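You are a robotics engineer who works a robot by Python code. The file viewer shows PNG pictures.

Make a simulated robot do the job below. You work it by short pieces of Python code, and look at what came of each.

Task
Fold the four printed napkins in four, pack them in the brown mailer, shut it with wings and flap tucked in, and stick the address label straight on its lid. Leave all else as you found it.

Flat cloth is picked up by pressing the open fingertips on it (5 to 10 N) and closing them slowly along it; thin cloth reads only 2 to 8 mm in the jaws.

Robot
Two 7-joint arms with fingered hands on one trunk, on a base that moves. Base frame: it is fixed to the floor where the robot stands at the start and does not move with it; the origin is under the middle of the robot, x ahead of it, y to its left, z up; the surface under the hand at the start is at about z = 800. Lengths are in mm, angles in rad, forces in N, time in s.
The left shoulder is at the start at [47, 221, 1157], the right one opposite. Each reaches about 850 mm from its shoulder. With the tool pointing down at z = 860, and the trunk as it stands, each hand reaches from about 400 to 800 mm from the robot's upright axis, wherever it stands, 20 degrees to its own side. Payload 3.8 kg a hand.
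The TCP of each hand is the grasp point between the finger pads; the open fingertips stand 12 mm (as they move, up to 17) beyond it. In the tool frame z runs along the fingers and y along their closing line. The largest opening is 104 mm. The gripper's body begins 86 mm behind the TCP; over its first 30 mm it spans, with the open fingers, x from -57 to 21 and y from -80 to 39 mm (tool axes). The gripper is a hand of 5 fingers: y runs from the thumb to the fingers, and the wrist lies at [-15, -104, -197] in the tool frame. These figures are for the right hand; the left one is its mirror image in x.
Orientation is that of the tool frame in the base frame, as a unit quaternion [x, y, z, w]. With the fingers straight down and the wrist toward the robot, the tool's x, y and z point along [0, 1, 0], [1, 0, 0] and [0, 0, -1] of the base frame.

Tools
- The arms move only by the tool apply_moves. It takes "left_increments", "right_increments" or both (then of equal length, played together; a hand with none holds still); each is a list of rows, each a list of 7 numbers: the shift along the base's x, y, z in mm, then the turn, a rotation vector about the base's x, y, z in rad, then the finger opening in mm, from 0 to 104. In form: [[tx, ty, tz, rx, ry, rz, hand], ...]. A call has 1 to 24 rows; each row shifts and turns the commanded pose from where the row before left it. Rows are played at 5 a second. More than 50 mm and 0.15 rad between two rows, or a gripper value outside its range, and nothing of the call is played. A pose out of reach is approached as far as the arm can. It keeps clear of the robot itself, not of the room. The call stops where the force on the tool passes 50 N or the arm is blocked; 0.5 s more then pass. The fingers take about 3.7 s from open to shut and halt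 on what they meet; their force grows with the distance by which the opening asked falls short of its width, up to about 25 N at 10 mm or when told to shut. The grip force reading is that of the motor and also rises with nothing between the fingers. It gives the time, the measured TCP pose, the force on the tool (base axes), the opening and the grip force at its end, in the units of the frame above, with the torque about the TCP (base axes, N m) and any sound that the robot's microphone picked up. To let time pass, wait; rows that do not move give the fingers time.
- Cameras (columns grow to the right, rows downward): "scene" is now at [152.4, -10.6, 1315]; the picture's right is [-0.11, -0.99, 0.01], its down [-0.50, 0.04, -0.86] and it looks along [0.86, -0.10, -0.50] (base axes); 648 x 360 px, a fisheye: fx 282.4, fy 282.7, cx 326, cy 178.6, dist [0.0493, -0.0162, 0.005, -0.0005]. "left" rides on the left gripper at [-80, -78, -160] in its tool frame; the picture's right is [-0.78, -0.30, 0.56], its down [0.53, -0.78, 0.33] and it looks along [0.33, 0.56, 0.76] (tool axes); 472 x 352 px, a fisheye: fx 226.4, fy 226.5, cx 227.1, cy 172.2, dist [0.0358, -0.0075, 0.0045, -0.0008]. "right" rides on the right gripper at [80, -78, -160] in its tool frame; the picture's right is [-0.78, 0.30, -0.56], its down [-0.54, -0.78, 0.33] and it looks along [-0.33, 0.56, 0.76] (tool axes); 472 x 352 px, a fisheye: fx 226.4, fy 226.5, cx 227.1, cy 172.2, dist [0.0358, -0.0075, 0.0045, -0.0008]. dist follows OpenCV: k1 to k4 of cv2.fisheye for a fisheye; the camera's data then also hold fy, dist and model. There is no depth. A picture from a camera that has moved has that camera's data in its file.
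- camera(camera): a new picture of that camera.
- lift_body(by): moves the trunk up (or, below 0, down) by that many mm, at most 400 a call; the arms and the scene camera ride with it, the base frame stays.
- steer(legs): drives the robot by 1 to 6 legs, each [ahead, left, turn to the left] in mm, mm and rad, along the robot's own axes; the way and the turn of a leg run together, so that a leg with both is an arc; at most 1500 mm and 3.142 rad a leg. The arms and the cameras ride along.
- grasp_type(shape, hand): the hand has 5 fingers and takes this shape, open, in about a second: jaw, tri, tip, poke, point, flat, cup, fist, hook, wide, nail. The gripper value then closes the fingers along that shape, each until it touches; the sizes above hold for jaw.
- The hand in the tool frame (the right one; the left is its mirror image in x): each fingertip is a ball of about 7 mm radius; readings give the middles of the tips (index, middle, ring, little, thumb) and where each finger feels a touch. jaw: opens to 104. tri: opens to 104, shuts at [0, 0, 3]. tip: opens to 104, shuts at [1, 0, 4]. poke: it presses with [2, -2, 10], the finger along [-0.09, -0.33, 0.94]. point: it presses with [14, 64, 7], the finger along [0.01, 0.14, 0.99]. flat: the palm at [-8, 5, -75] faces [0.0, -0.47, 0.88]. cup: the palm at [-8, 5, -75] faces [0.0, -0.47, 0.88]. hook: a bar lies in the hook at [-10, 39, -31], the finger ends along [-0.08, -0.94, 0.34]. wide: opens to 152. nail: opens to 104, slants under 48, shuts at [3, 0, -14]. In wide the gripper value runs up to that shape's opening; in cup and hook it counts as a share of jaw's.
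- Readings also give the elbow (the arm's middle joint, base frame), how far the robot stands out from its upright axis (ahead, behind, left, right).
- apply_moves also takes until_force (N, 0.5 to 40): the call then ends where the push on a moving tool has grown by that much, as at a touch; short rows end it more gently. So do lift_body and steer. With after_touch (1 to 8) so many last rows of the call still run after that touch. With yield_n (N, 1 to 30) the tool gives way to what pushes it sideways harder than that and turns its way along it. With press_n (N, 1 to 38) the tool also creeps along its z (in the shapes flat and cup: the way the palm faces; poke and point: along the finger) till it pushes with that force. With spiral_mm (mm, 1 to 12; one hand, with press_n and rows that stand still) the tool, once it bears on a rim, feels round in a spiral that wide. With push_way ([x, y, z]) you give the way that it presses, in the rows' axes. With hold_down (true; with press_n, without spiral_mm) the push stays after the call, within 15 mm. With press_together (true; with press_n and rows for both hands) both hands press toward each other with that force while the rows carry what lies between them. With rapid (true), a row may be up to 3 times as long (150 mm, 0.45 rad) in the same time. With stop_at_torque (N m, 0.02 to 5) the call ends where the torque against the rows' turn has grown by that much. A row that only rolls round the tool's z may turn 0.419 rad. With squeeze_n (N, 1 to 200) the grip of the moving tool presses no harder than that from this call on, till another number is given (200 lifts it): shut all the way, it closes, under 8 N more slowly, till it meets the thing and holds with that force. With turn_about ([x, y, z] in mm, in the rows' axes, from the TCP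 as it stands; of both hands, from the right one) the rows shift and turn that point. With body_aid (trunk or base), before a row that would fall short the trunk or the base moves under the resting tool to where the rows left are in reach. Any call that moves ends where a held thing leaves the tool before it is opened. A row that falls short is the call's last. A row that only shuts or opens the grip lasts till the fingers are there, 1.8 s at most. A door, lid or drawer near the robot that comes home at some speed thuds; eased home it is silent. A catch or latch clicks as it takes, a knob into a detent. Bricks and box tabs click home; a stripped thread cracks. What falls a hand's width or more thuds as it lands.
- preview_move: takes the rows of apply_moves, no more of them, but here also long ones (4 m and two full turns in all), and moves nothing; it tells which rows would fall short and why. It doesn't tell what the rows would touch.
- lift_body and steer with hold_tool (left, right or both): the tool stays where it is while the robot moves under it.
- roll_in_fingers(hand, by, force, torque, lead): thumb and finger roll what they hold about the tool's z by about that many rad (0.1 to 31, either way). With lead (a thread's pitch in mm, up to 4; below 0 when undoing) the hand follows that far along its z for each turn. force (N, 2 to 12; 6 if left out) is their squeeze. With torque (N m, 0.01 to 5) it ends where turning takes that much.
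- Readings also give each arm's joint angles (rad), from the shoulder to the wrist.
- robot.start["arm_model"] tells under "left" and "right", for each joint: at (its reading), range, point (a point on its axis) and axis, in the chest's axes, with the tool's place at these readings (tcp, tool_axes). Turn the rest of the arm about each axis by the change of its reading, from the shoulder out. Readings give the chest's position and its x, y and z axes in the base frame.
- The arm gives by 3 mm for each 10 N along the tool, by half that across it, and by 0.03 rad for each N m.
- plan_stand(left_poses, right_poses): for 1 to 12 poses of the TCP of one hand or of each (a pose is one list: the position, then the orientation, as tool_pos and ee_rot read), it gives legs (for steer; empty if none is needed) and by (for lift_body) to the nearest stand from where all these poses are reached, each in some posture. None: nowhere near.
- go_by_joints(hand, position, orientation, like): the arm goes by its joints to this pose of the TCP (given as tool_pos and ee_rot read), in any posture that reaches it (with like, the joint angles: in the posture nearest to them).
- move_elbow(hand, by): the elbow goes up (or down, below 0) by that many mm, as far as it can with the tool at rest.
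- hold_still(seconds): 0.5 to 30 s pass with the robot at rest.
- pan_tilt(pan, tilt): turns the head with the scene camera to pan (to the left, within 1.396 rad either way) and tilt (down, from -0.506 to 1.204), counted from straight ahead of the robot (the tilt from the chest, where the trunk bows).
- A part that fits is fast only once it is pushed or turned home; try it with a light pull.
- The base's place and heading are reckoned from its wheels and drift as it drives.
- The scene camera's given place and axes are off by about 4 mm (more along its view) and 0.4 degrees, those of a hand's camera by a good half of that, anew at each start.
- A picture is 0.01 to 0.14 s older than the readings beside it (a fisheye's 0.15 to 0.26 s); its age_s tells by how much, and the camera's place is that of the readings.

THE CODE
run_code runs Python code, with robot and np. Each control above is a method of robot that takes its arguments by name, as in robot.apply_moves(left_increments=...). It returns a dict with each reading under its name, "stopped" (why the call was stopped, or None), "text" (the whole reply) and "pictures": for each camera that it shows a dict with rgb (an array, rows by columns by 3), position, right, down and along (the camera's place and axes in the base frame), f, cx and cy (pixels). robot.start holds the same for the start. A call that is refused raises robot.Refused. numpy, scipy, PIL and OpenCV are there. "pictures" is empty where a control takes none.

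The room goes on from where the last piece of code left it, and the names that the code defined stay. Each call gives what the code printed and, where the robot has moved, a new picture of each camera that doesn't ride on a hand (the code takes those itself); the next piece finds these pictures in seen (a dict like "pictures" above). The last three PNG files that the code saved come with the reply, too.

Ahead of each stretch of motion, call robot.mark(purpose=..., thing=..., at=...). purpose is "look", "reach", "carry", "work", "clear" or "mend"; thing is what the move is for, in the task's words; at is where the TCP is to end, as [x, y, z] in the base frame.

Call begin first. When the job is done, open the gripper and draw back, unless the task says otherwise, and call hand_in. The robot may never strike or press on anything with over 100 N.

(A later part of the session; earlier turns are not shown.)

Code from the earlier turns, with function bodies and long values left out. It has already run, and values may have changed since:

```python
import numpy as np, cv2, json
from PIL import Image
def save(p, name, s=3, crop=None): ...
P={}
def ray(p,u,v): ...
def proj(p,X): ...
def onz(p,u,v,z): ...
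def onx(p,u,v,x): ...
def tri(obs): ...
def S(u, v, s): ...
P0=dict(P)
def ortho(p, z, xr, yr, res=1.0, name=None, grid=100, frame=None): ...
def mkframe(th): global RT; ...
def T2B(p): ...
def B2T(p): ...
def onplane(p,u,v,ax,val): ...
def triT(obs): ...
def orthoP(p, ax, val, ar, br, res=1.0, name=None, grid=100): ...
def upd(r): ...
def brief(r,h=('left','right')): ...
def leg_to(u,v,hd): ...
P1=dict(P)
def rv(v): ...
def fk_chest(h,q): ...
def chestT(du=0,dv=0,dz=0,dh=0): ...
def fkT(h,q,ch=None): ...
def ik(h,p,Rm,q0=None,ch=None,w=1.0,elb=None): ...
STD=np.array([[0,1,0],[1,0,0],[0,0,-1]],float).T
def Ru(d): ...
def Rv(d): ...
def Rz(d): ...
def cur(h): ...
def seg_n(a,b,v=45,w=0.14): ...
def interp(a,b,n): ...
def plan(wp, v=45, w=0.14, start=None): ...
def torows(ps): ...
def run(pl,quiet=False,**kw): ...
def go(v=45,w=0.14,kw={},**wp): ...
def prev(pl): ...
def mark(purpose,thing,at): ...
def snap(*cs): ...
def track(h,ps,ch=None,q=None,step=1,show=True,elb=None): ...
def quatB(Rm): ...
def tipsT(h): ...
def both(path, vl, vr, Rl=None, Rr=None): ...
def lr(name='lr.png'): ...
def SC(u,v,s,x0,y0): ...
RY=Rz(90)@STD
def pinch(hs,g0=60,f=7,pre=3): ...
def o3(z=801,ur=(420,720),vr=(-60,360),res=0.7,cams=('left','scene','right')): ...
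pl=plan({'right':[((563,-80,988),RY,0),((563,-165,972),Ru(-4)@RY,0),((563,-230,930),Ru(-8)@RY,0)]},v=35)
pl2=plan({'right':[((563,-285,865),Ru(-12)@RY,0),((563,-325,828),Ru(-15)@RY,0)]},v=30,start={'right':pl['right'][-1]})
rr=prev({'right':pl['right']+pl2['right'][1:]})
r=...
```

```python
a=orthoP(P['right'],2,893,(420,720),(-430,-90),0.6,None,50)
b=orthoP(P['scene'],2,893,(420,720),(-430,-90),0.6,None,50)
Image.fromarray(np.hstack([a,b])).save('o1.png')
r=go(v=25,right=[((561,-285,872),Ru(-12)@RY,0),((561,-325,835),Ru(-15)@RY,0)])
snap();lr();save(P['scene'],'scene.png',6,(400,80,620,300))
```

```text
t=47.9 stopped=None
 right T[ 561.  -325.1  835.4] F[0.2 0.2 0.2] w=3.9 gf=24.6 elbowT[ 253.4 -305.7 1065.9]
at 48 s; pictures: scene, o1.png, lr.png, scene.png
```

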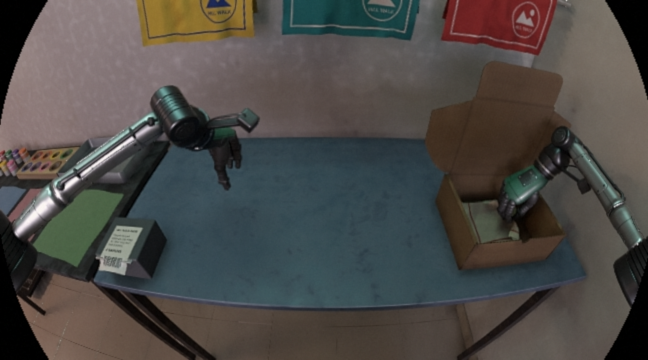

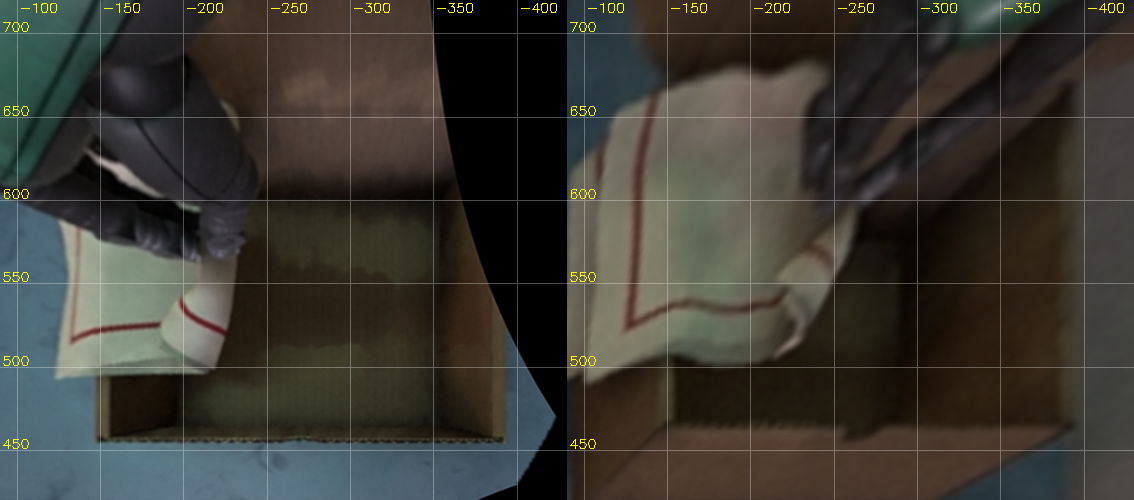

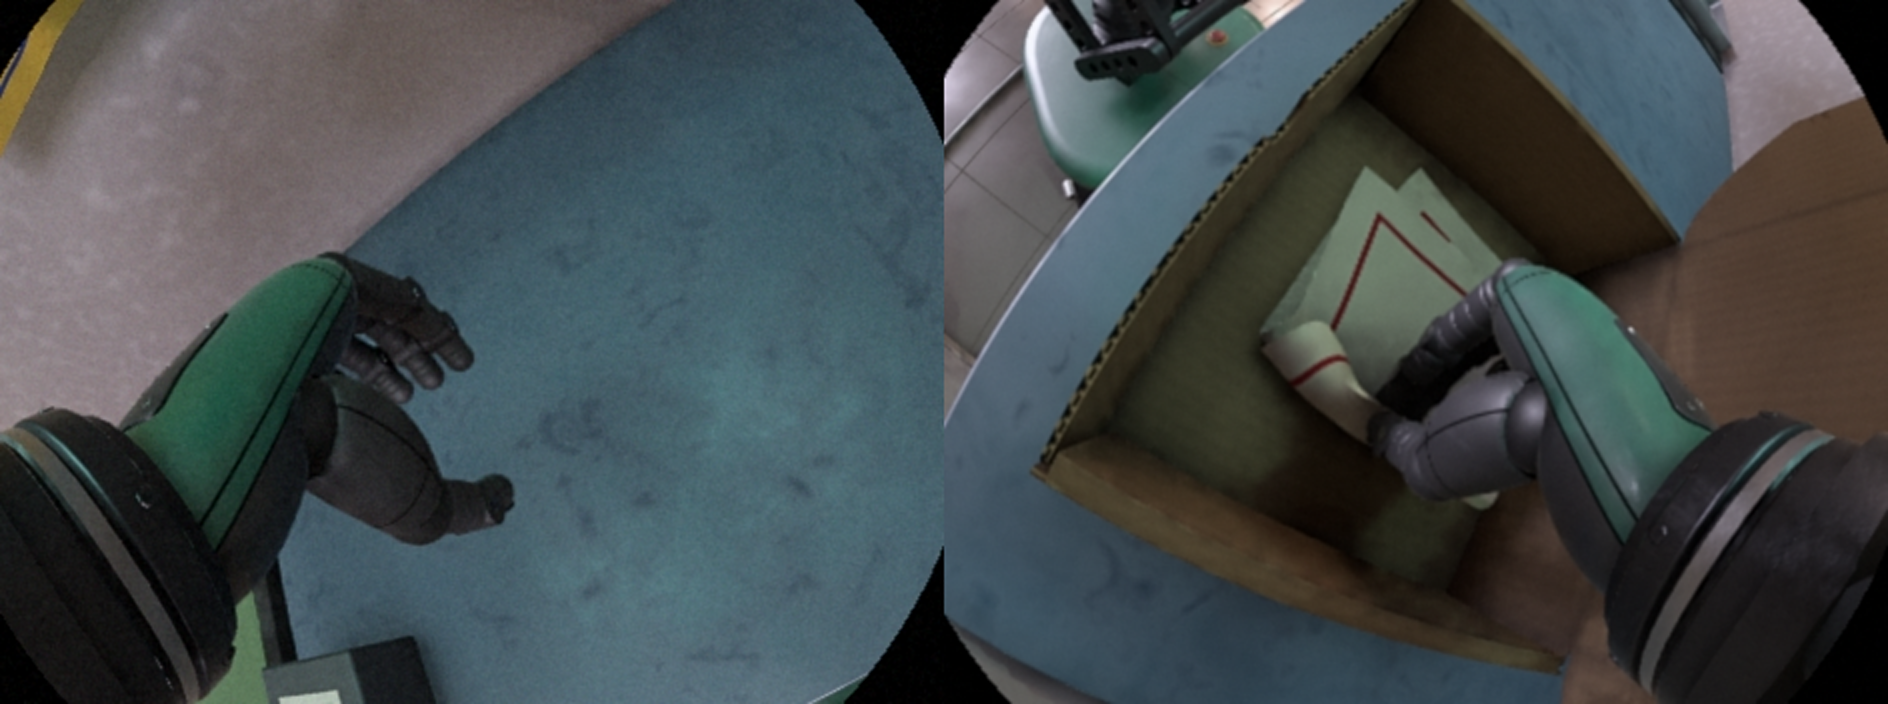

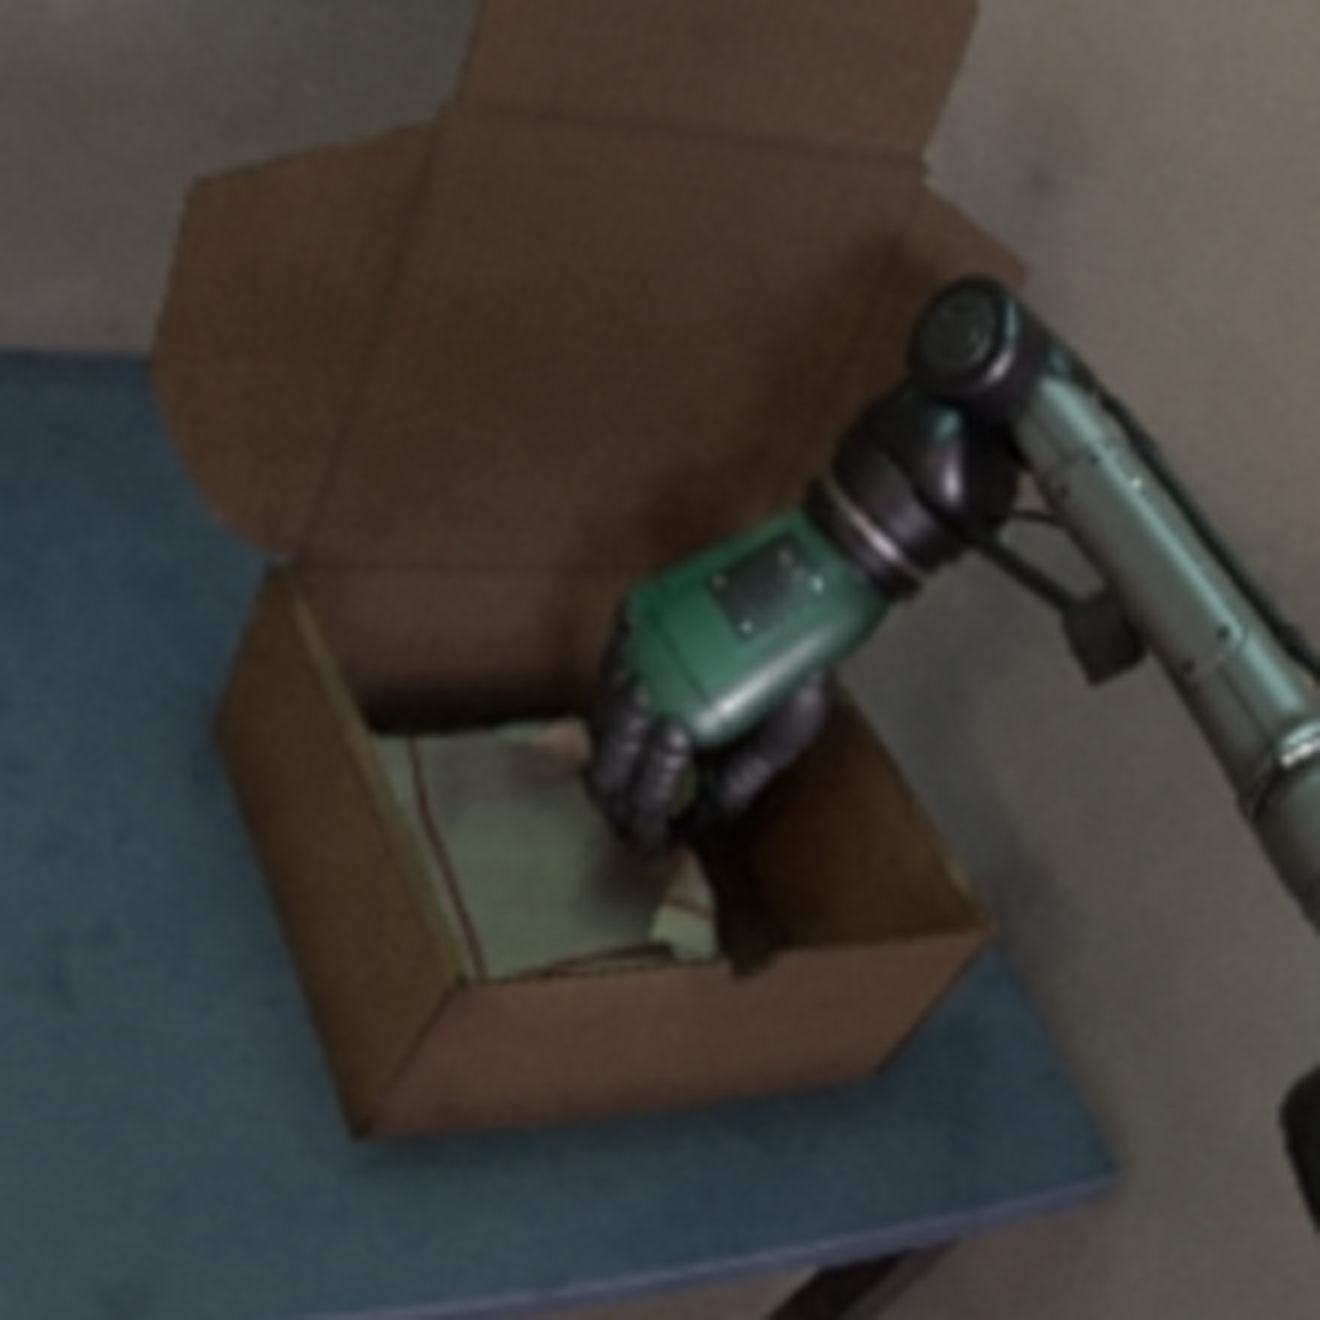

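```python
r=run(plan({'right':[((553,-332,829),Ru(-11)@RY,0,2)]}),quiet=True)
mark('clear','cream napkin',(550,-260,980))
r=run(plan({'right':[((553,-332,830),None,16,3),((553,-333,836),None,32,3),((553,-333,880),None,36,2),((550,-270,985),Ru(-5)@Rz(75)@STD,36)]}))
snap();lr();save(P['scene'],'scene.png',6,(400,80,620,300))
o3(806,(420,720),(-430,-90),0.6,('right','scene'))
```

```text
t=51.8 stopped=None
 right T[ 549.9 -270.1  985.6] F[ 0.  -0.1 -0.2] w=36.1 gf=0.0 elbowT[ 222.5 -337.1 1098.9]
at 52 s; pictures: scene, lr.png, scene.png, o1.png
```

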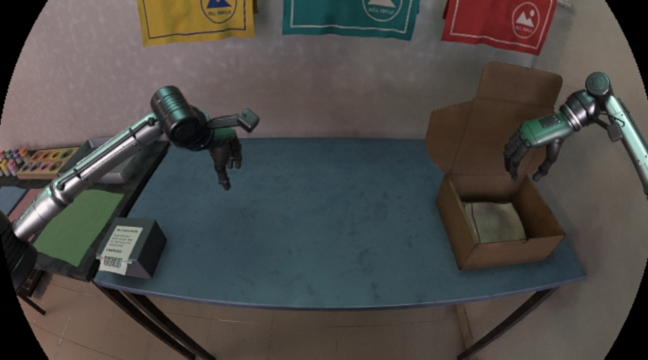

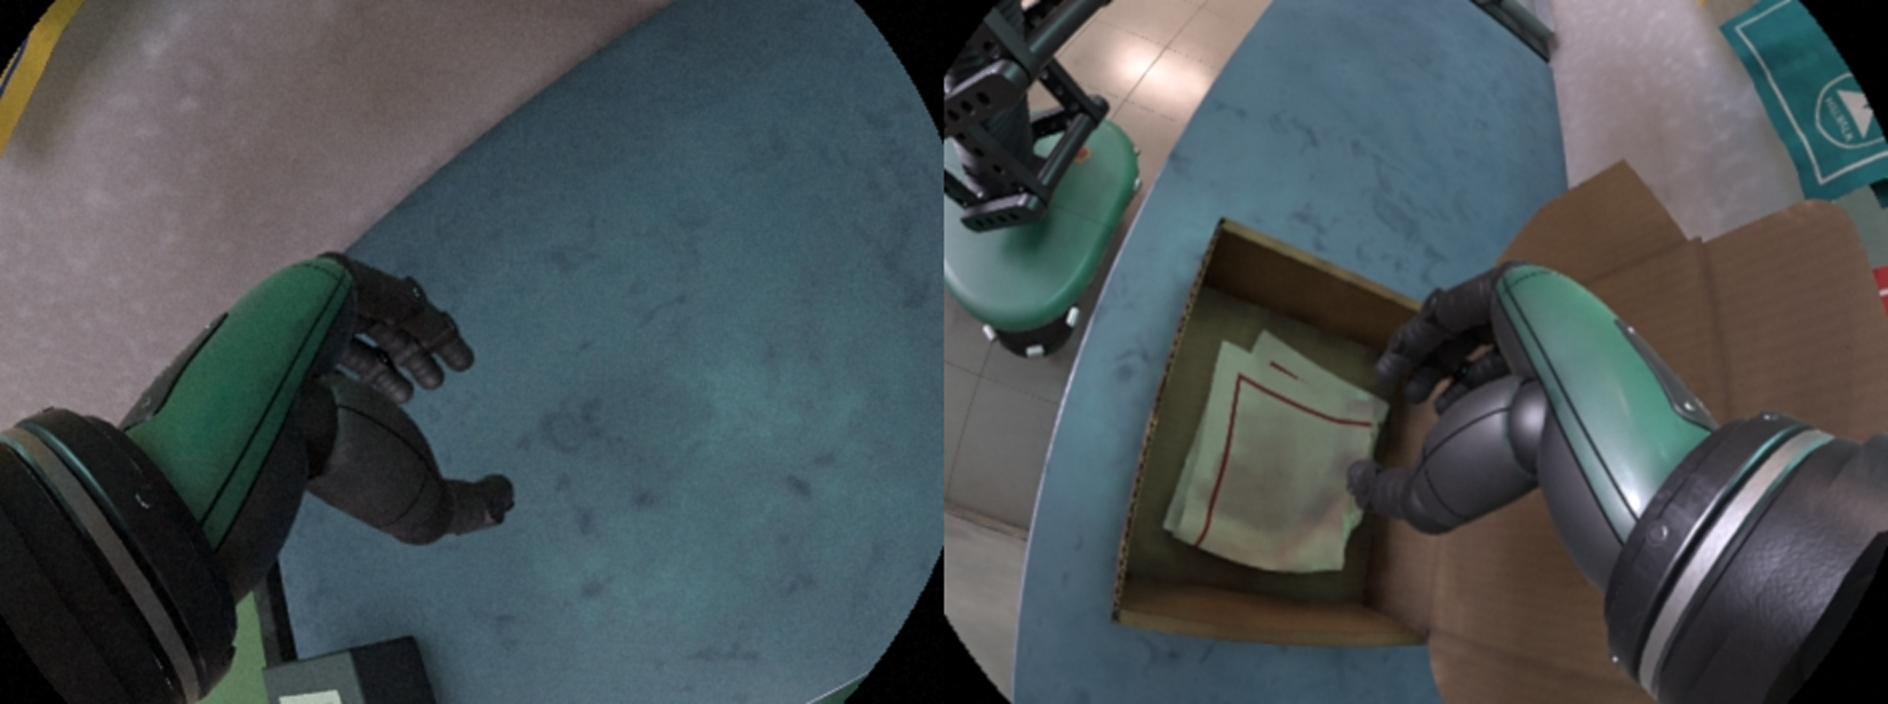

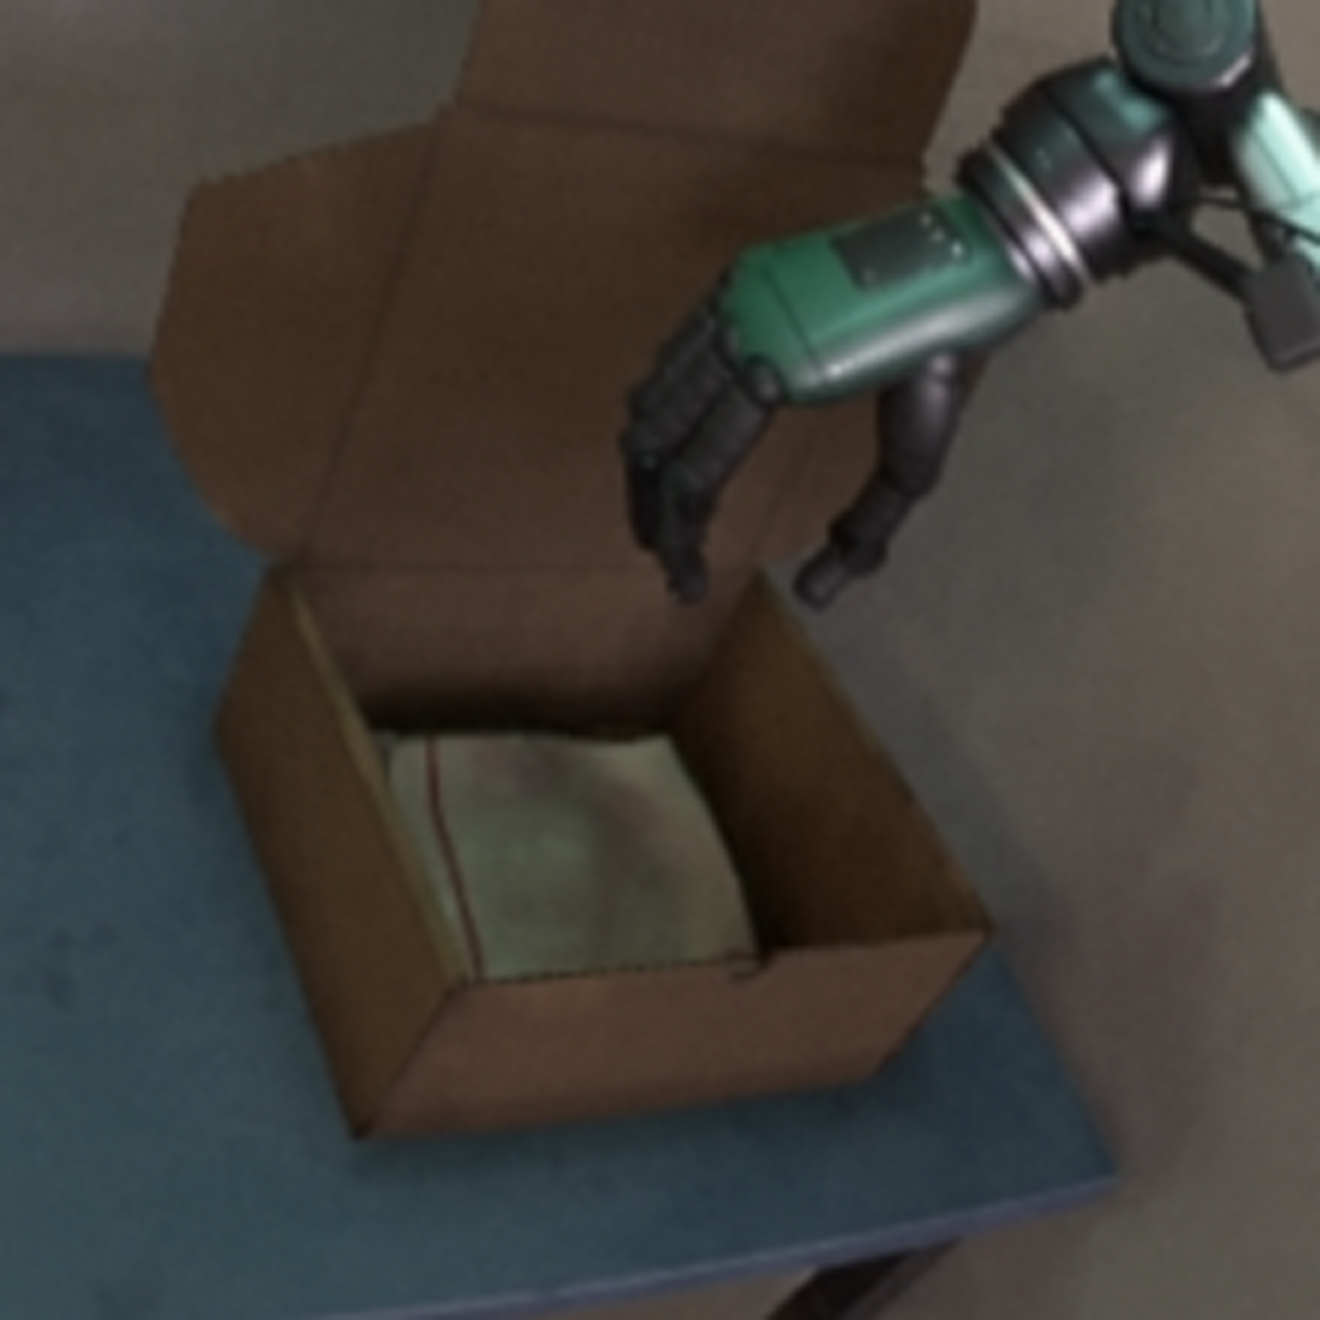

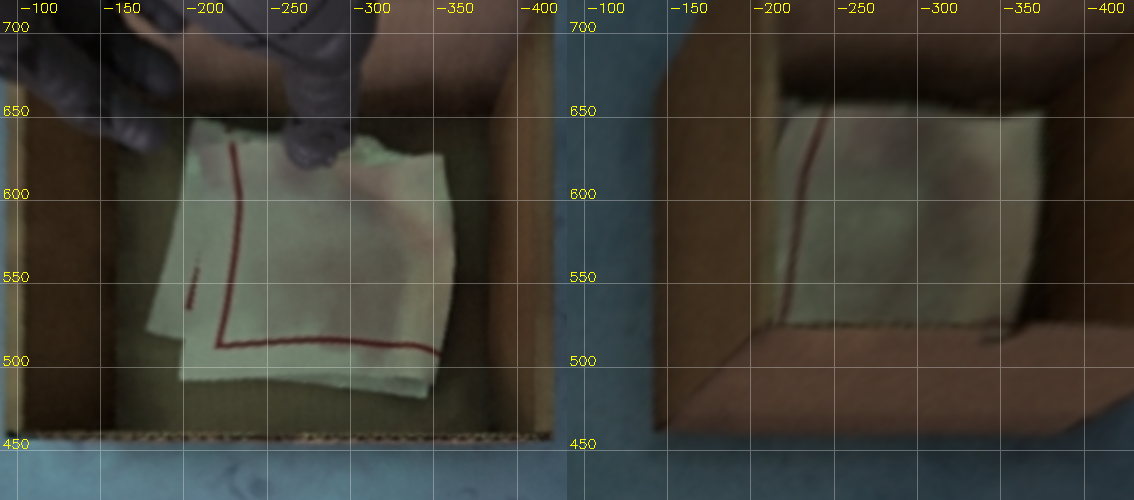

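```python
def SIDE(h,phi,pitch):
    f=np.radians(phi);c,s=np.cos(f),np.sin(f)
    M=np.array([[0,0,1],[c,-s,0],[s,c,0]]).T if h=='right' else np.array([[0,0,-1],[c,s,0],[s,-c,0]]).T
    return Rv(pitch)@M
def sidepath(path,vl,vr,phi=55):
    return {h:[((u,v,z),SIDE(h,phi,t),g,n) for u,z,t,g,n in path] for h,v in (('left',vl),('right',vr))}
wp=sidepath([(740,1180,12,70,1),(822,1180,12,70,1),(650,1230,45,0,1),(530,1150,70,0,1),(500,1095,80,0,1),(660,950,95,0,1),(520,828,95,0,1)],213,-38)
wp['right']=[((520,-150,1120),SIDE('right',55,30),70)]+wp['right'];wp['left']=[((620,280,1080),SIDE('left',55,50),70)]+wp['left']
pl=plan(wp)
for h in pl: print(h);track(h,pl[h],step=3)
prev(pl);
```

```text
left
0 [600.1 329.8 939.5] q [1.26, 0.92, -1.11, 1.87, 0.86, -1.32, 0.88] e 0.0 0.00 elb [ 263.5  572.4 1085.8] wr [ 495.8  344.6 1136.9]
3 [603.1 322.3 960.6] q [1.26, 0.92, -1.05, 1.88, 0.87, -1.36, 1.1] e 0.0 0.00 elb [ 264.2  571.9 1086. ] wr [ 493.2  345.2 1154.1]
6 [606.1 314.9 981.6] q [1.25, 0.91, -1.0, 1.9, 0.87, -1.41, 1.32] e 0.0 0.00 elb [ 265.7  570.4 1085.5] wr [ 489.3  344.  1170.2]
9 [ 609.   307.4 1002.7] q [1.25, 0.89, -0.95, 1.92, 0.87, -1.46, 1.55] e 0.0 0.00 elb [ 268.4  567.7 1084.4] wr [ 484.5  340.7 1185.6]
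12 [ 612.   299.9 1023.8] q [1.25, 0.87, -0.9, 1.93, 0.85, -1.52, 1.78] e 0.0 0.00 elb [ 272.9  563.1 1082.8] wr [ 479.2  334.9 1200.4]
15 [ 615.   292.5 1044.9] q [1.25, 0.83, -0.86, 1.94, 0.84, -1.58, 2.02] e 0.0 0.00 elb [ 279.4  556.  1080.6] wr [ 473.8  326.7 1215. ]
18 [ 618.  285. 1066.] q [1.25, 0.78, -0.82, 1.95, 0.82, -1.65, 2.25] e 0.0 0.00 elb [ 288.2  545.9 1078.4] wr [ 468.9  316.  1229.9]
21 [ 640.   268.8 1096.7] q [1.27, 0.71, -0.82, 1.93, 0.7, -1.63, 2.42] e 0.0 0.00 elb [ 301.7  529.8 1078. ] wr [ 469.4  296.5 1238.8]
24 [ 700.   235.3 1146.7] q [1.31, 0.61, -0.9, 1.82, 0.38, -1.39, 2.47] e 0.0 0.00 elb [ 320.9  502.5 1078.4] wr [ 492.4  263.  1225.5]
27 [ 781.  213. 1180.] q [1.39, 0.44, -0.97, 1.48, 0.15, -1.09, 2.52] e 0.0 0.00 elb [ 346.   457.  1087.8] wr [ 561.2  240.6 1211.4]
30 [ 753.2  213.  1200. ] q [1.49, 0.42, -0.91, 1.49, 0.43, -1.35, 2.36] e 0.0 0.00 elb [ 353.7  452.5 1118.2] wr [ 546.4  240.6 1280.7]
33 [ 650.  213. 1230.] q [1.62, 0.4, -0.8, 1.61, 0.75, -1.86, 2.34] e 0.0 0.00 elb [ 357.1  450.7 1155.8] wr [ 482.8  240.6 1376. ]
36 [ 560.  213. 1170.] q [1.74, 0.57, -1.0, 1.78, 1.25, -1.98, 2.61] e 0.0 0.00 elb [ 337.5  493.  1182. ] wr [ 448.6  240.6 1362. ]
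39 [ 500.  213. 1095.] q [1.7, 0.66, -1.11, 1.88, 1.52, -1.98, 2.75] e 0.0 0.00 elb [ 327.   512.6 1168.7] wr [ 446.8  240.6 1310.5]
42 [ 596.  213. 1008.] q [1.62, 0.48, -1.24, 1.38, 1.41, -1.86, 2.44] e 0.0 0.00 elb [ 351.4  465.1 1145. ] wr [ 577.1  240.6 1229.2]
45 [632.  213.  925.6] q [1.55, 0.33, -1.31, 1.03, 1.37, -1.76, 2.25] e 0.0 0.00 elb [ 363.   422.3 1120.9] wr [ 636.4  240.6 1147.6]
48 [548.  213.  852.4] q [1.36, 0.55, -1.35, 1.51, 1.33, -1.67, 2.49] e 0.0 0.00 elb [ 330.6  484.  1076.1] wr [ 552.4  240.6 1074.4]
49 [520. 213. 828.] q [1.31, 0.61, -1.37, 1.62, 1.3, -1.63, 2.55] e 0.0 0.00 elb [ 318.9  497.5 1064.5] wr [ 524.4  240.6 1050. ]
right
0 [ 549.9 -270.1  985.6] q [1.16, 1.09, -0.66, 1.28, 1.74, -1.68, -1.17] e 0.0 0.00 elb [ 222.9 -337.  1099. ] wr [ 538.3 -357.8 1191.1]
3 [ 545.4 -252.1 1005.8] q [1.05, 1.18, -0.58, 1.36, 1.9, -1.51, -0.83] e 0.0 0.00 elb [ 195.7 -351.  1100.4] wr [ 511.6 -374.  1190.3]
6 [ 540.9 -234.1 1025.9] q [0.89, 1.35, -0.53, 1.53, 2.09, -1.22, -0.51] e 0.0 0.00 elb [ 152.  -369.  1117.9] wr [ 474.2 -376.  1185.5]
9 [ 536.4 -216.1 1046.1] q [0.77, 1.61, -0.59, 1.74, 2.32, -0.83, -0.23] e 0.0 0.00 elb [ 102.9 -379.6 1167.7] wr [ 431.3 -360.6 1180.6]
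12 [ 532.  -198.  1066.2] q [0.72, 1.84, -0.67, 1.97, 2.42, -0.46, 0.13] e 0.0 0.00 elb [  65.5 -373.3 1220.6] wr [ 389.  -327.5 1179.6]
15 [ 527.5 -180.  1086.4] q [0.48, 2.16, -0.55, 2.2, 2.56, -0.06, 0.53] e 0.0 0.00 elb [  52.6 -338.2 1306.5] wr [ 353.2 -278.9 1185.9]
18 [ 523.  -162.  1106.6] q [0.32, 2.54, -0.42, 2.38, 2.83, 0.23, 0.92] e 0.5 0.01 elb [  63.6 -263.4 1391.1] wr [ 328.9 -221.4 1200.7]
21 [ 556.7 -131.3 1130. ] q [0.19, 2.54, -0.29, 2.34, 2.83, 0.33, 1.2] e 12.2 0.16 elb [  95.6 -260.4 1393.4] wr [ 353.2 -202.8 1196.6]
24 [ 666.7  -75.3 1160. ] q [-0.24, 2.54, 0.09, 1.99, 2.83, 0.45, 1.24] e 16.6 0.23 elb [ 196.1 -251.1 1371. ] wr [ 458.1 -165.9 1190.7]
27 [ 781.  -38. 1180.] q [-0.73, 2.54, 0.53, 1.51, 2.83, 0.42, 1.07] e 18.1 0.27 elb [ 285.1 -240.9 1300. ] wr [ 571.1 -134.2 1176.3]
30 [ 753.2  -38.  1200. ] q [-0.51, 2.54, 0.4, 1.55, 2.83, 0.06, 1.22] e 26.3 0.35 elb [ 249.6 -243.8 1338.3] wr [ 552.9 -159.8 1241.7]
33 [ 650.  -38. 1230.] q [-0.37, 2.46, 0.81, 1.68, 1.73, -1.01, 2.44] e 0.0 0.00 elb [ 214.  -254.9 1357.2] wr [ 482.7  -65.6 1375.9]
36 [ 560.  -38. 1170.] q [-0.32, 2.37, 0.81, 1.85, 1.94, -1.25, 2.4] e 0.0 0.00 elb [ 195.4 -275.9 1349.9] wr [ 448.5  -65.6 1362. ]
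39 [ 500.  -38. 1095.] q [-0.37, 2.33, 0.77, 1.95, 2.06, -1.34, 2.4] e 0.0 0.00 elb [ 202.3 -284.8 1336.3] wr [ 446.7  -65.6 1310.5]
42 [ 596.  -38. 1008.] q [-0.84, 2.54, 0.89, 1.46, 2.06, -1.36, 2.2] e 0.0 0.00 elb [ 299.7 -234.3 1284.5] wr [ 577.   -65.6 1229.2]
45 [632.  -38.  925.6] q [-1.12, 2.54, 1.03, 1.3, 1.94, -1.33, 2.16] e 14.2 0.07 elb [ 326.7 -232.2 1222.2] wr [ 609.2  -79.5 1149.4]
48 [548.  -38.  852.4] q [-1.12, 2.48, 0.89, 1.58, 1.89, -1.19, 2.31] e 0.0 0.00 elb [ 318.  -248.8 1215.5] wr [ 552.3  -65.6 1074.4]
49 [520. -38. 828.] q [-1.12, 2.44, 0.84, 1.69, 1.83, -1.12, 2.39] e 0.0 0.00 elb [ 312.2 -258.  1212.4] wr [ 524.3  -65.6 1050. ]
49 rows: right hand would fall short: row 10, 11, 12, 13, 14, 15, 16, 17, 18, 19, 20, 21, 22, 23, 24 (row 10: joint 2, 5 at its end (1 is at the shoulder); short by 17.0 mm and 0.244 rad; another posture of the arm reaches the last pose; with body_aid the robot looks for a place from which the rows are in reach)
left fingertips at the last pose, as now bent (base frame): [[574.0, 31.0, 806.0], [558.0, 37.0, 808.0], [544.0, 45.0, 812.0], [534.0, 59.0, 822.0], [552.0, -17.0, 845.0]]
right fingertips at the last pose, as now bent (base frame): [[469.0, -242.0, 809.0], [453.0, -236.0, 811.0], [436.0, -232.0, 816.0], [420.0, -235.0, 826.0], [480.0, -203.0, 840.0]]
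at 52 s; pictures: scene
```

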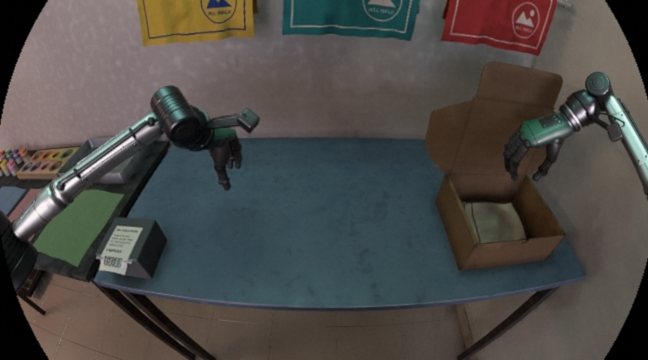

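```python
wp={'right':[((545,-150,1050),Rv(-8)@Rz(0)@STD,70),((630,-60,1130),SIDE('right',55,42),70),((740,-38,1178),SIDE('right',55,15),70)],
    'left':[((600,300,1030),Rv(-15)@Rz(10)@STD,70),((630,240,1130),SIDE('left',55,42),70),((730,213,1186),SIDE('left',55,15),70)]}
pl=plan(wp,w=0.148)
for h in pl: print(h);track(h,pl[h],step=3)
prev(pl);
```

```text
right
0 [ 549.9 -270.1  985.6] q [1.16, 1.09, -0.66, 1.28, 1.74, -1.68, -1.17] e 0.0 0.00 elb [ 222.9 -337.  1099. ] wr [ 538.3 -357.8 1191.1]
3 [ 548.3 -230.1 1007.1] q [1.02, 1.27, -0.61, 1.64, 1.73, -1.33, -0.63] e 0.0 0.00 elb [ 175.2 -361.  1111.3] wr [ 486.9 -312.6 1205.7]
6 [ 546.6 -190.  1028.5] q [0.99, 1.38, -0.61, 1.94, 1.47, -1.14, 0.05] e 0.0 0.00 elb [ 151.4 -370.4 1127.7] wr [ 442.8 -246.7 1218.4]
9 [ 545. -150. 1050.] q [1.06, 1.28, -0.64, 2.14, 1.05, -1.35, 0.75] e 0.0 0.00 elb [ 176.3 -361.3 1115.3] wr [ 414.1 -165.  1230.8]
12 [ 568.2 -125.5 1071.8] q [1.09, 1.16, -0.61, 2.09, 1.0, -1.43, 1.15] e 0.0 0.00 elb [ 202.7 -347.9 1100.9] wr [ 427.3 -153.7 1243.3]
15 [ 591.4 -100.9 1093.6] q [1.11, 1.03, -0.59, 2.05, 0.91, -1.51, 1.57] e 0.0 0.00 elb [ 229.7 -329.7 1086.8] wr [ 437.8 -135.6 1252.6]
18 [ 614.5  -76.4 1115.5] q [1.14, 0.89, -0.58, 2.01, 0.81, -1.61, 1.98] e 0.0 0.00 elb [ 259.5 -303.8 1073.1] wr [ 447.7 -109.4 1260.8]
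21 [ 657.5  -54.5 1142. ] q [1.16, 0.75, -0.6, 1.94, 0.62, -1.55, 2.25] e 0.0 0.00 elb [ 285.3 -274.6 1062.6] wr [ 467.9  -82.1 1257.5]
24 [ 740.  -38. 1178.] q [1.17, 0.64, -0.68, 1.73, 0.29, -1.15, 2.3] e 0.0 0.00 elb [ 303.9 -245.6 1052.3] wr [ 522.1  -65.6 1220.7]
left
0 [600.1 329.8 939.5] q [1.26, 0.92, -1.11, 1.87, 0.86, -1.32, 0.88] e 0.0 0.00 elb [ 263.5  572.4 1085.8] wr [ 495.8  344.6 1136.9]
3 [600.1 319.9 969.7] q [1.29, 0.92, -1.09, 1.94, 0.79, -1.37, 0.99] e 0.0 0.00 elb [ 265.6  572.1 1090.5] wr [ 478.2  329.7 1157.1]
6 [600.  309.9 999.8] q [1.32, 0.91, -1.08, 2.0, 0.71, -1.43, 1.09] e 0.0 0.00 elb [ 270.5  569.1 1094.8] wr [ 461.9  313.7 1175.8]
9 [ 600.  300. 1030.] q [1.35, 0.88, -1.07, 2.05, 0.63, -1.5, 1.18] e 0.0 0.00 elb [ 278.2  563.2 1099.3] wr [ 447.1  296.6 1193.3]
12 [ 608.2  283.6 1057.3] q [1.33, 0.81, -0.97, 2.01, 0.66, -1.58, 1.5] e 0.0 0.00 elb [ 288.9  550.7 1093.4] wr [ 452.3  293.2 1217.5]
15 [ 616.4  267.3 1084.5] q [1.31, 0.74, -0.87, 1.98, 0.66, -1.65, 1.83] e 0.0 0.00 elb [ 300.3  534.8 1085.6] wr [ 454.9  287.2 1238.1]
18 [ 624.5  250.9 1111.8] q [1.28, 0.64, -0.79, 1.96, 0.64, -1.72, 2.16] e 0.0 0.00 elb [ 313.1  513.5 1076.3] wr [ 455.5  277.1 1256. ]
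21 [ 655.   233.2 1144. ] q [1.28, 0.55, -0.77, 1.9, 0.51, -1.66, 2.39] e 0.0 0.00 elb [ 324.9  491.3 1070.9] wr [ 465.4  260.9 1259.6]
24 [ 730.  213. 1186.] q [1.3, 0.48, -0.86, 1.71, 0.18, -1.28, 2.45] e 0.0 0.00 elb [ 335.8  469.3 1070.6] wr [ 512.2  240.6 1228.8]
24 rows: every row is in reach
left fingertips at the last pose, as now bent (base frame): [[787.0, -53.0, 1187.0], [783.0, -51.0, 1171.0], [777.0, -46.0, 1156.0], [770.0, -33.0, 1144.0], [732.0, -88.0, 1191.0]]
right fingertips at the last pose, as now bent (base frame): [[687.0, -328.0, 1180.0], [682.0, -327.0, 1163.0], [675.0, -326.0, 1148.0], [660.0, -330.0, 1136.0], [673.0, -279.0, 1182.0]]
at 52 s; pictures: scene
```

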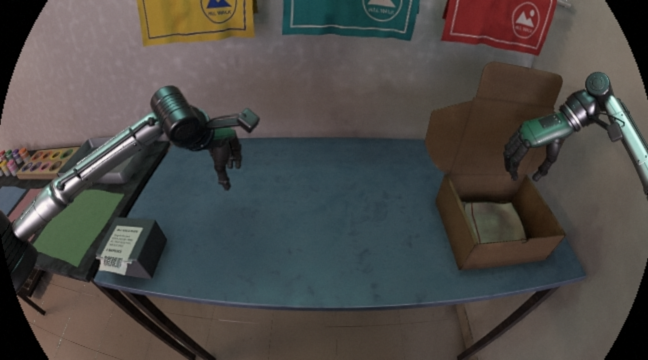

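```python
wp={'right':[((540,-150,1060),Rv(-8)@Rz(0)@STD,70),((620,-50,1150),SIDE('right',55,42),70),((740,-38,1180),SIDE('right',55,15),70)],
    'left':[((600,300,1030),Rv(-15)@Rz(10)@STD,70),((630,240,1130),SIDE('left',55,42),70),((730,213,1186),SIDE('left',55,15),70)]}
pl=plan(wp,w=0.148)
mark('reach','teal napkin',(826,-38,1178))
r=run(pl)
snap();lr();save(P['scene'],'scene.png',5,(200,0,500,200))
```

```text
t=57.8 stopped=None
 right T[ 741.   -39.  1179.6] F[ 1.5 -1.4 -0.4] w=69.2 gf=0.1 elbowT[ 304.  -250.8 1060.1]
 left T[ 730.2  212.9 1186.6] F[ 0.9 -1.2 -1.3] w=71.2 gf=0.0 elbowT[ 336.1  468.2 1069.1]
at 58 s; pictures: scene, lr.png, scene.png
```

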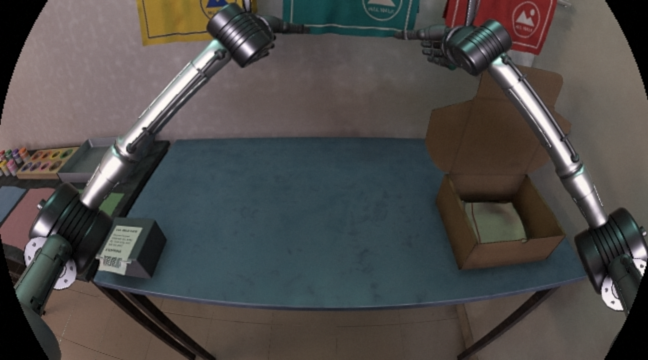

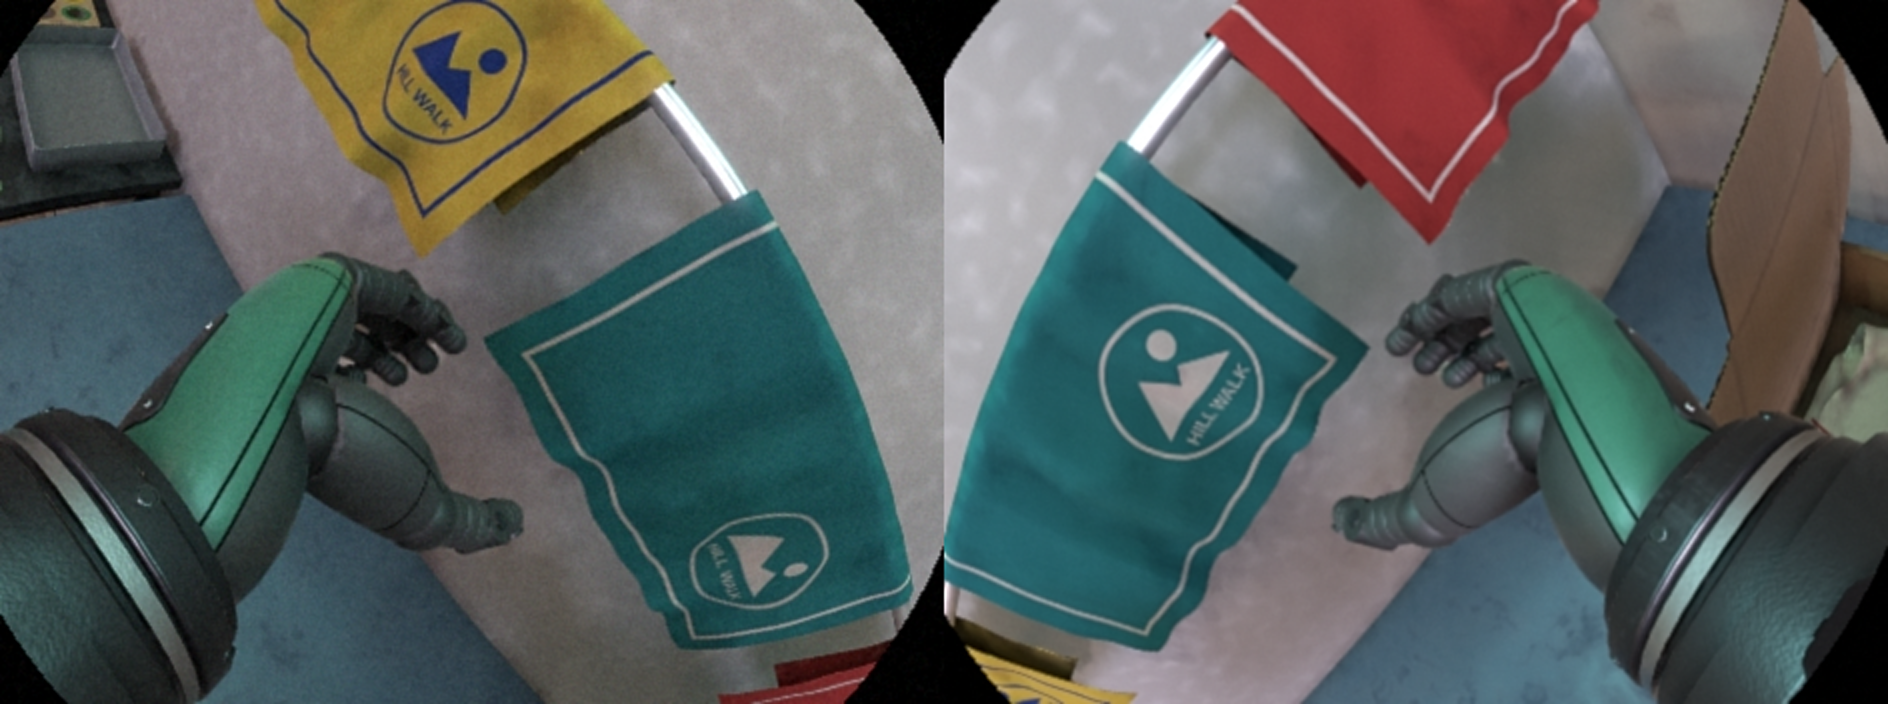

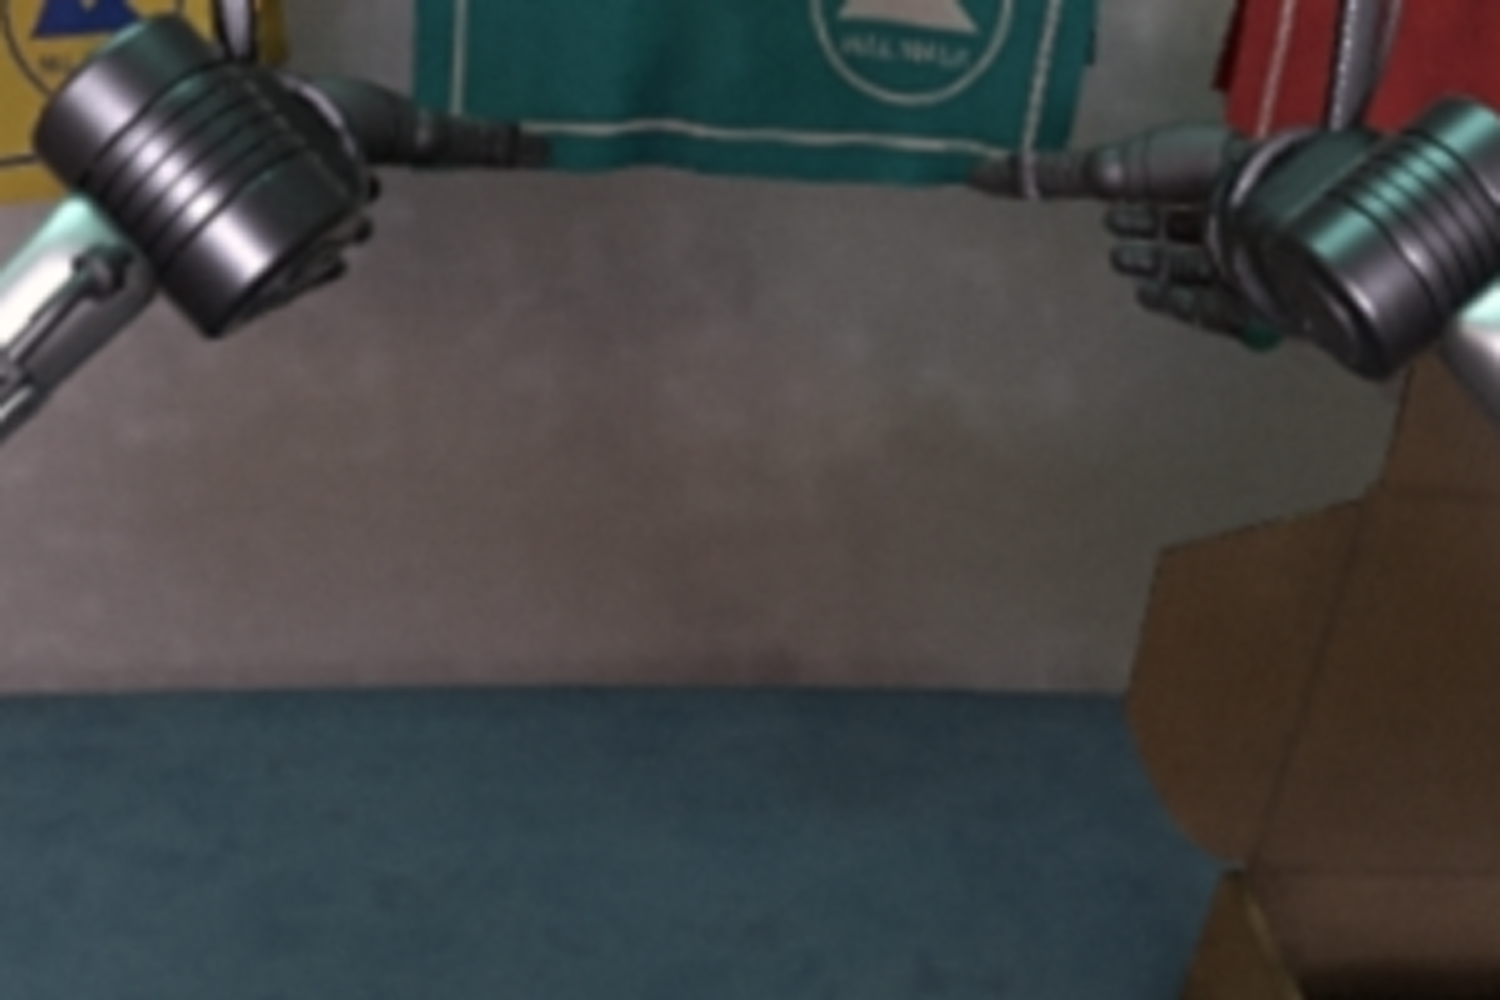

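```python
sc,L,R=P['scene'],P['left'],P['right'];P2=dict(P)
def LL(u,v): return (P['left'],*S(u,v,2))
def RR(u,v): return (P['right'],*S(u-944,v,2))
print('teal BL line',triT([LL(524,354),RR(1147,634)]))
print('teal BL',triT([LL(485,340),RR(1158,652)]))
print('teal BR line',triT([LL(692,639),RR(1334,358)]))
print('teal BR',triT([LL(679,648),RR(1369,348)]))
print('teal back BR',triT([RR(1297,268),(P1['scene'],*S(1256,40,3))]))
print('yel BR',triT([LL(422,257),(P1['left'],*S(291,73,2)),(P1['scene'],*S(762,113,3))]))
print('red BL',triT([RR(1430,244),LL(719,696),(P1['scene'],*S(1325,121,3))]))
print('rail',triT([LL(735,194),(P0['scene'],*S(985,62,3))]),triT([RR(1139,150),(P0['scene'],*S(1372,98,3))]))
print(tipsT('left'),tipsT('right'))
```

```text
teal BL line (array([ 835. ,  217.1, 1175.6]), array([0.3, 0.3]))
teal BL (array([ 835.6,  238.2, 1157.8]), array([0.3, 0.3]))
teal BR line (array([ 826.3,  -45. , 1172.8]), array([0.6, 0.6]))
teal BR (array([ 832.6,  -61.2, 1153.5]), array([0.2, 0.2]))
teal back BR (array([ 844.6,  -75.1, 1219.5]), array([2., 2.]))
yel BR (array([ 818.9,  299.2, 1163.9]), array([4.1, 2. , 2.1]))
red BL (array([ 825. , -133.3, 1165.9]), array([1.8, 0.6, 1.5]))
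rail (array([ 852. ,  227.8, 1333.8]), array([0.2, 0.2])) (array([ 855.9,  -79.6, 1330. ]), array([0.6, 0.6]))
[[ 757.9  245.9 1185. ]
 [ 753.7  245.  1169.3]
 [ 746.4  248.2 1152.8]
 [ 733.3  256.5 1141.1]
 [ 708.7  177.  1192.6]] [[ 769.5  -70.8 1178.7]
 [ 764.2  -71.3 1161. ]
 [ 757.1  -73.2 1146.9]
 [ 744.5  -82.  1135.8]
 [ 719.6   -1.9 1185.2]]
at 58 s; pictures: none, as the robot has not moved
```

```python
SL,SR=SIDE('left',55,15),SIDE('right',55,15)
r=go(v=35,left=[((835,224,1178),SL,70),((835,220,1178),SL,45,4)],right=[((829,-50,1174),SR,70),((829,-45,1174),SR,45,4)])
snap('left','right');lr('c1.png')
r=go(left=[((835,218,1178),SL,20,4),(None,None,0,1),(None,None,0,1)],right=[((829,-43,1174),SR,20,4),(None,None,0,1),(None,None,0,1)])
for h in ['left','right']: print(r[h+'_fingertips'])
snap();lr()
```

```text
t=60.5 stopped=None
 left T[ 835.2  220.4 1177.8] F[ 0.9 -1.2 -1.4] w=45.0 gf=0.0 elbowT[ 362.  418. 1101.]
 right T[ 828.8  -44.7 1175.1] F[ 1.8 -1.4 -0.7] w=44.7 gf=0.0 elbowT[ 340.2 -203.3 1082.9]
t=64.1 stopped=None
 left T[ 834.6  217.6 1178.1] F[ 0.6 -1.4 -0.7] w=0.0 gf=25.0 elbowT[ 361.5  415.8 1101. ]
 right T[ 828.1  -42.6 1173.7] F[ 1.6 -1.5 -0.4] w=0.0 gf=24.8 elbowT[ 340.7 -202.1 1082.9]
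[[-6.1, 2.0, 3.9], [8.8, 0.7, 4.3], [28.6, 0.2, 1.2], [42.7, 2.0, -12.3], [0.5, -6.3, 3.3]]
[[7.7, 5.8, 4.5], [-13.0, -0.6, 2.8], [-27.2, 0.9, 0.2], [-42.3, 1.7, -11.6], [-0.6, 2.3, 1.0]]
at 64 s; pictures: scene, c1.png, lr.png
```

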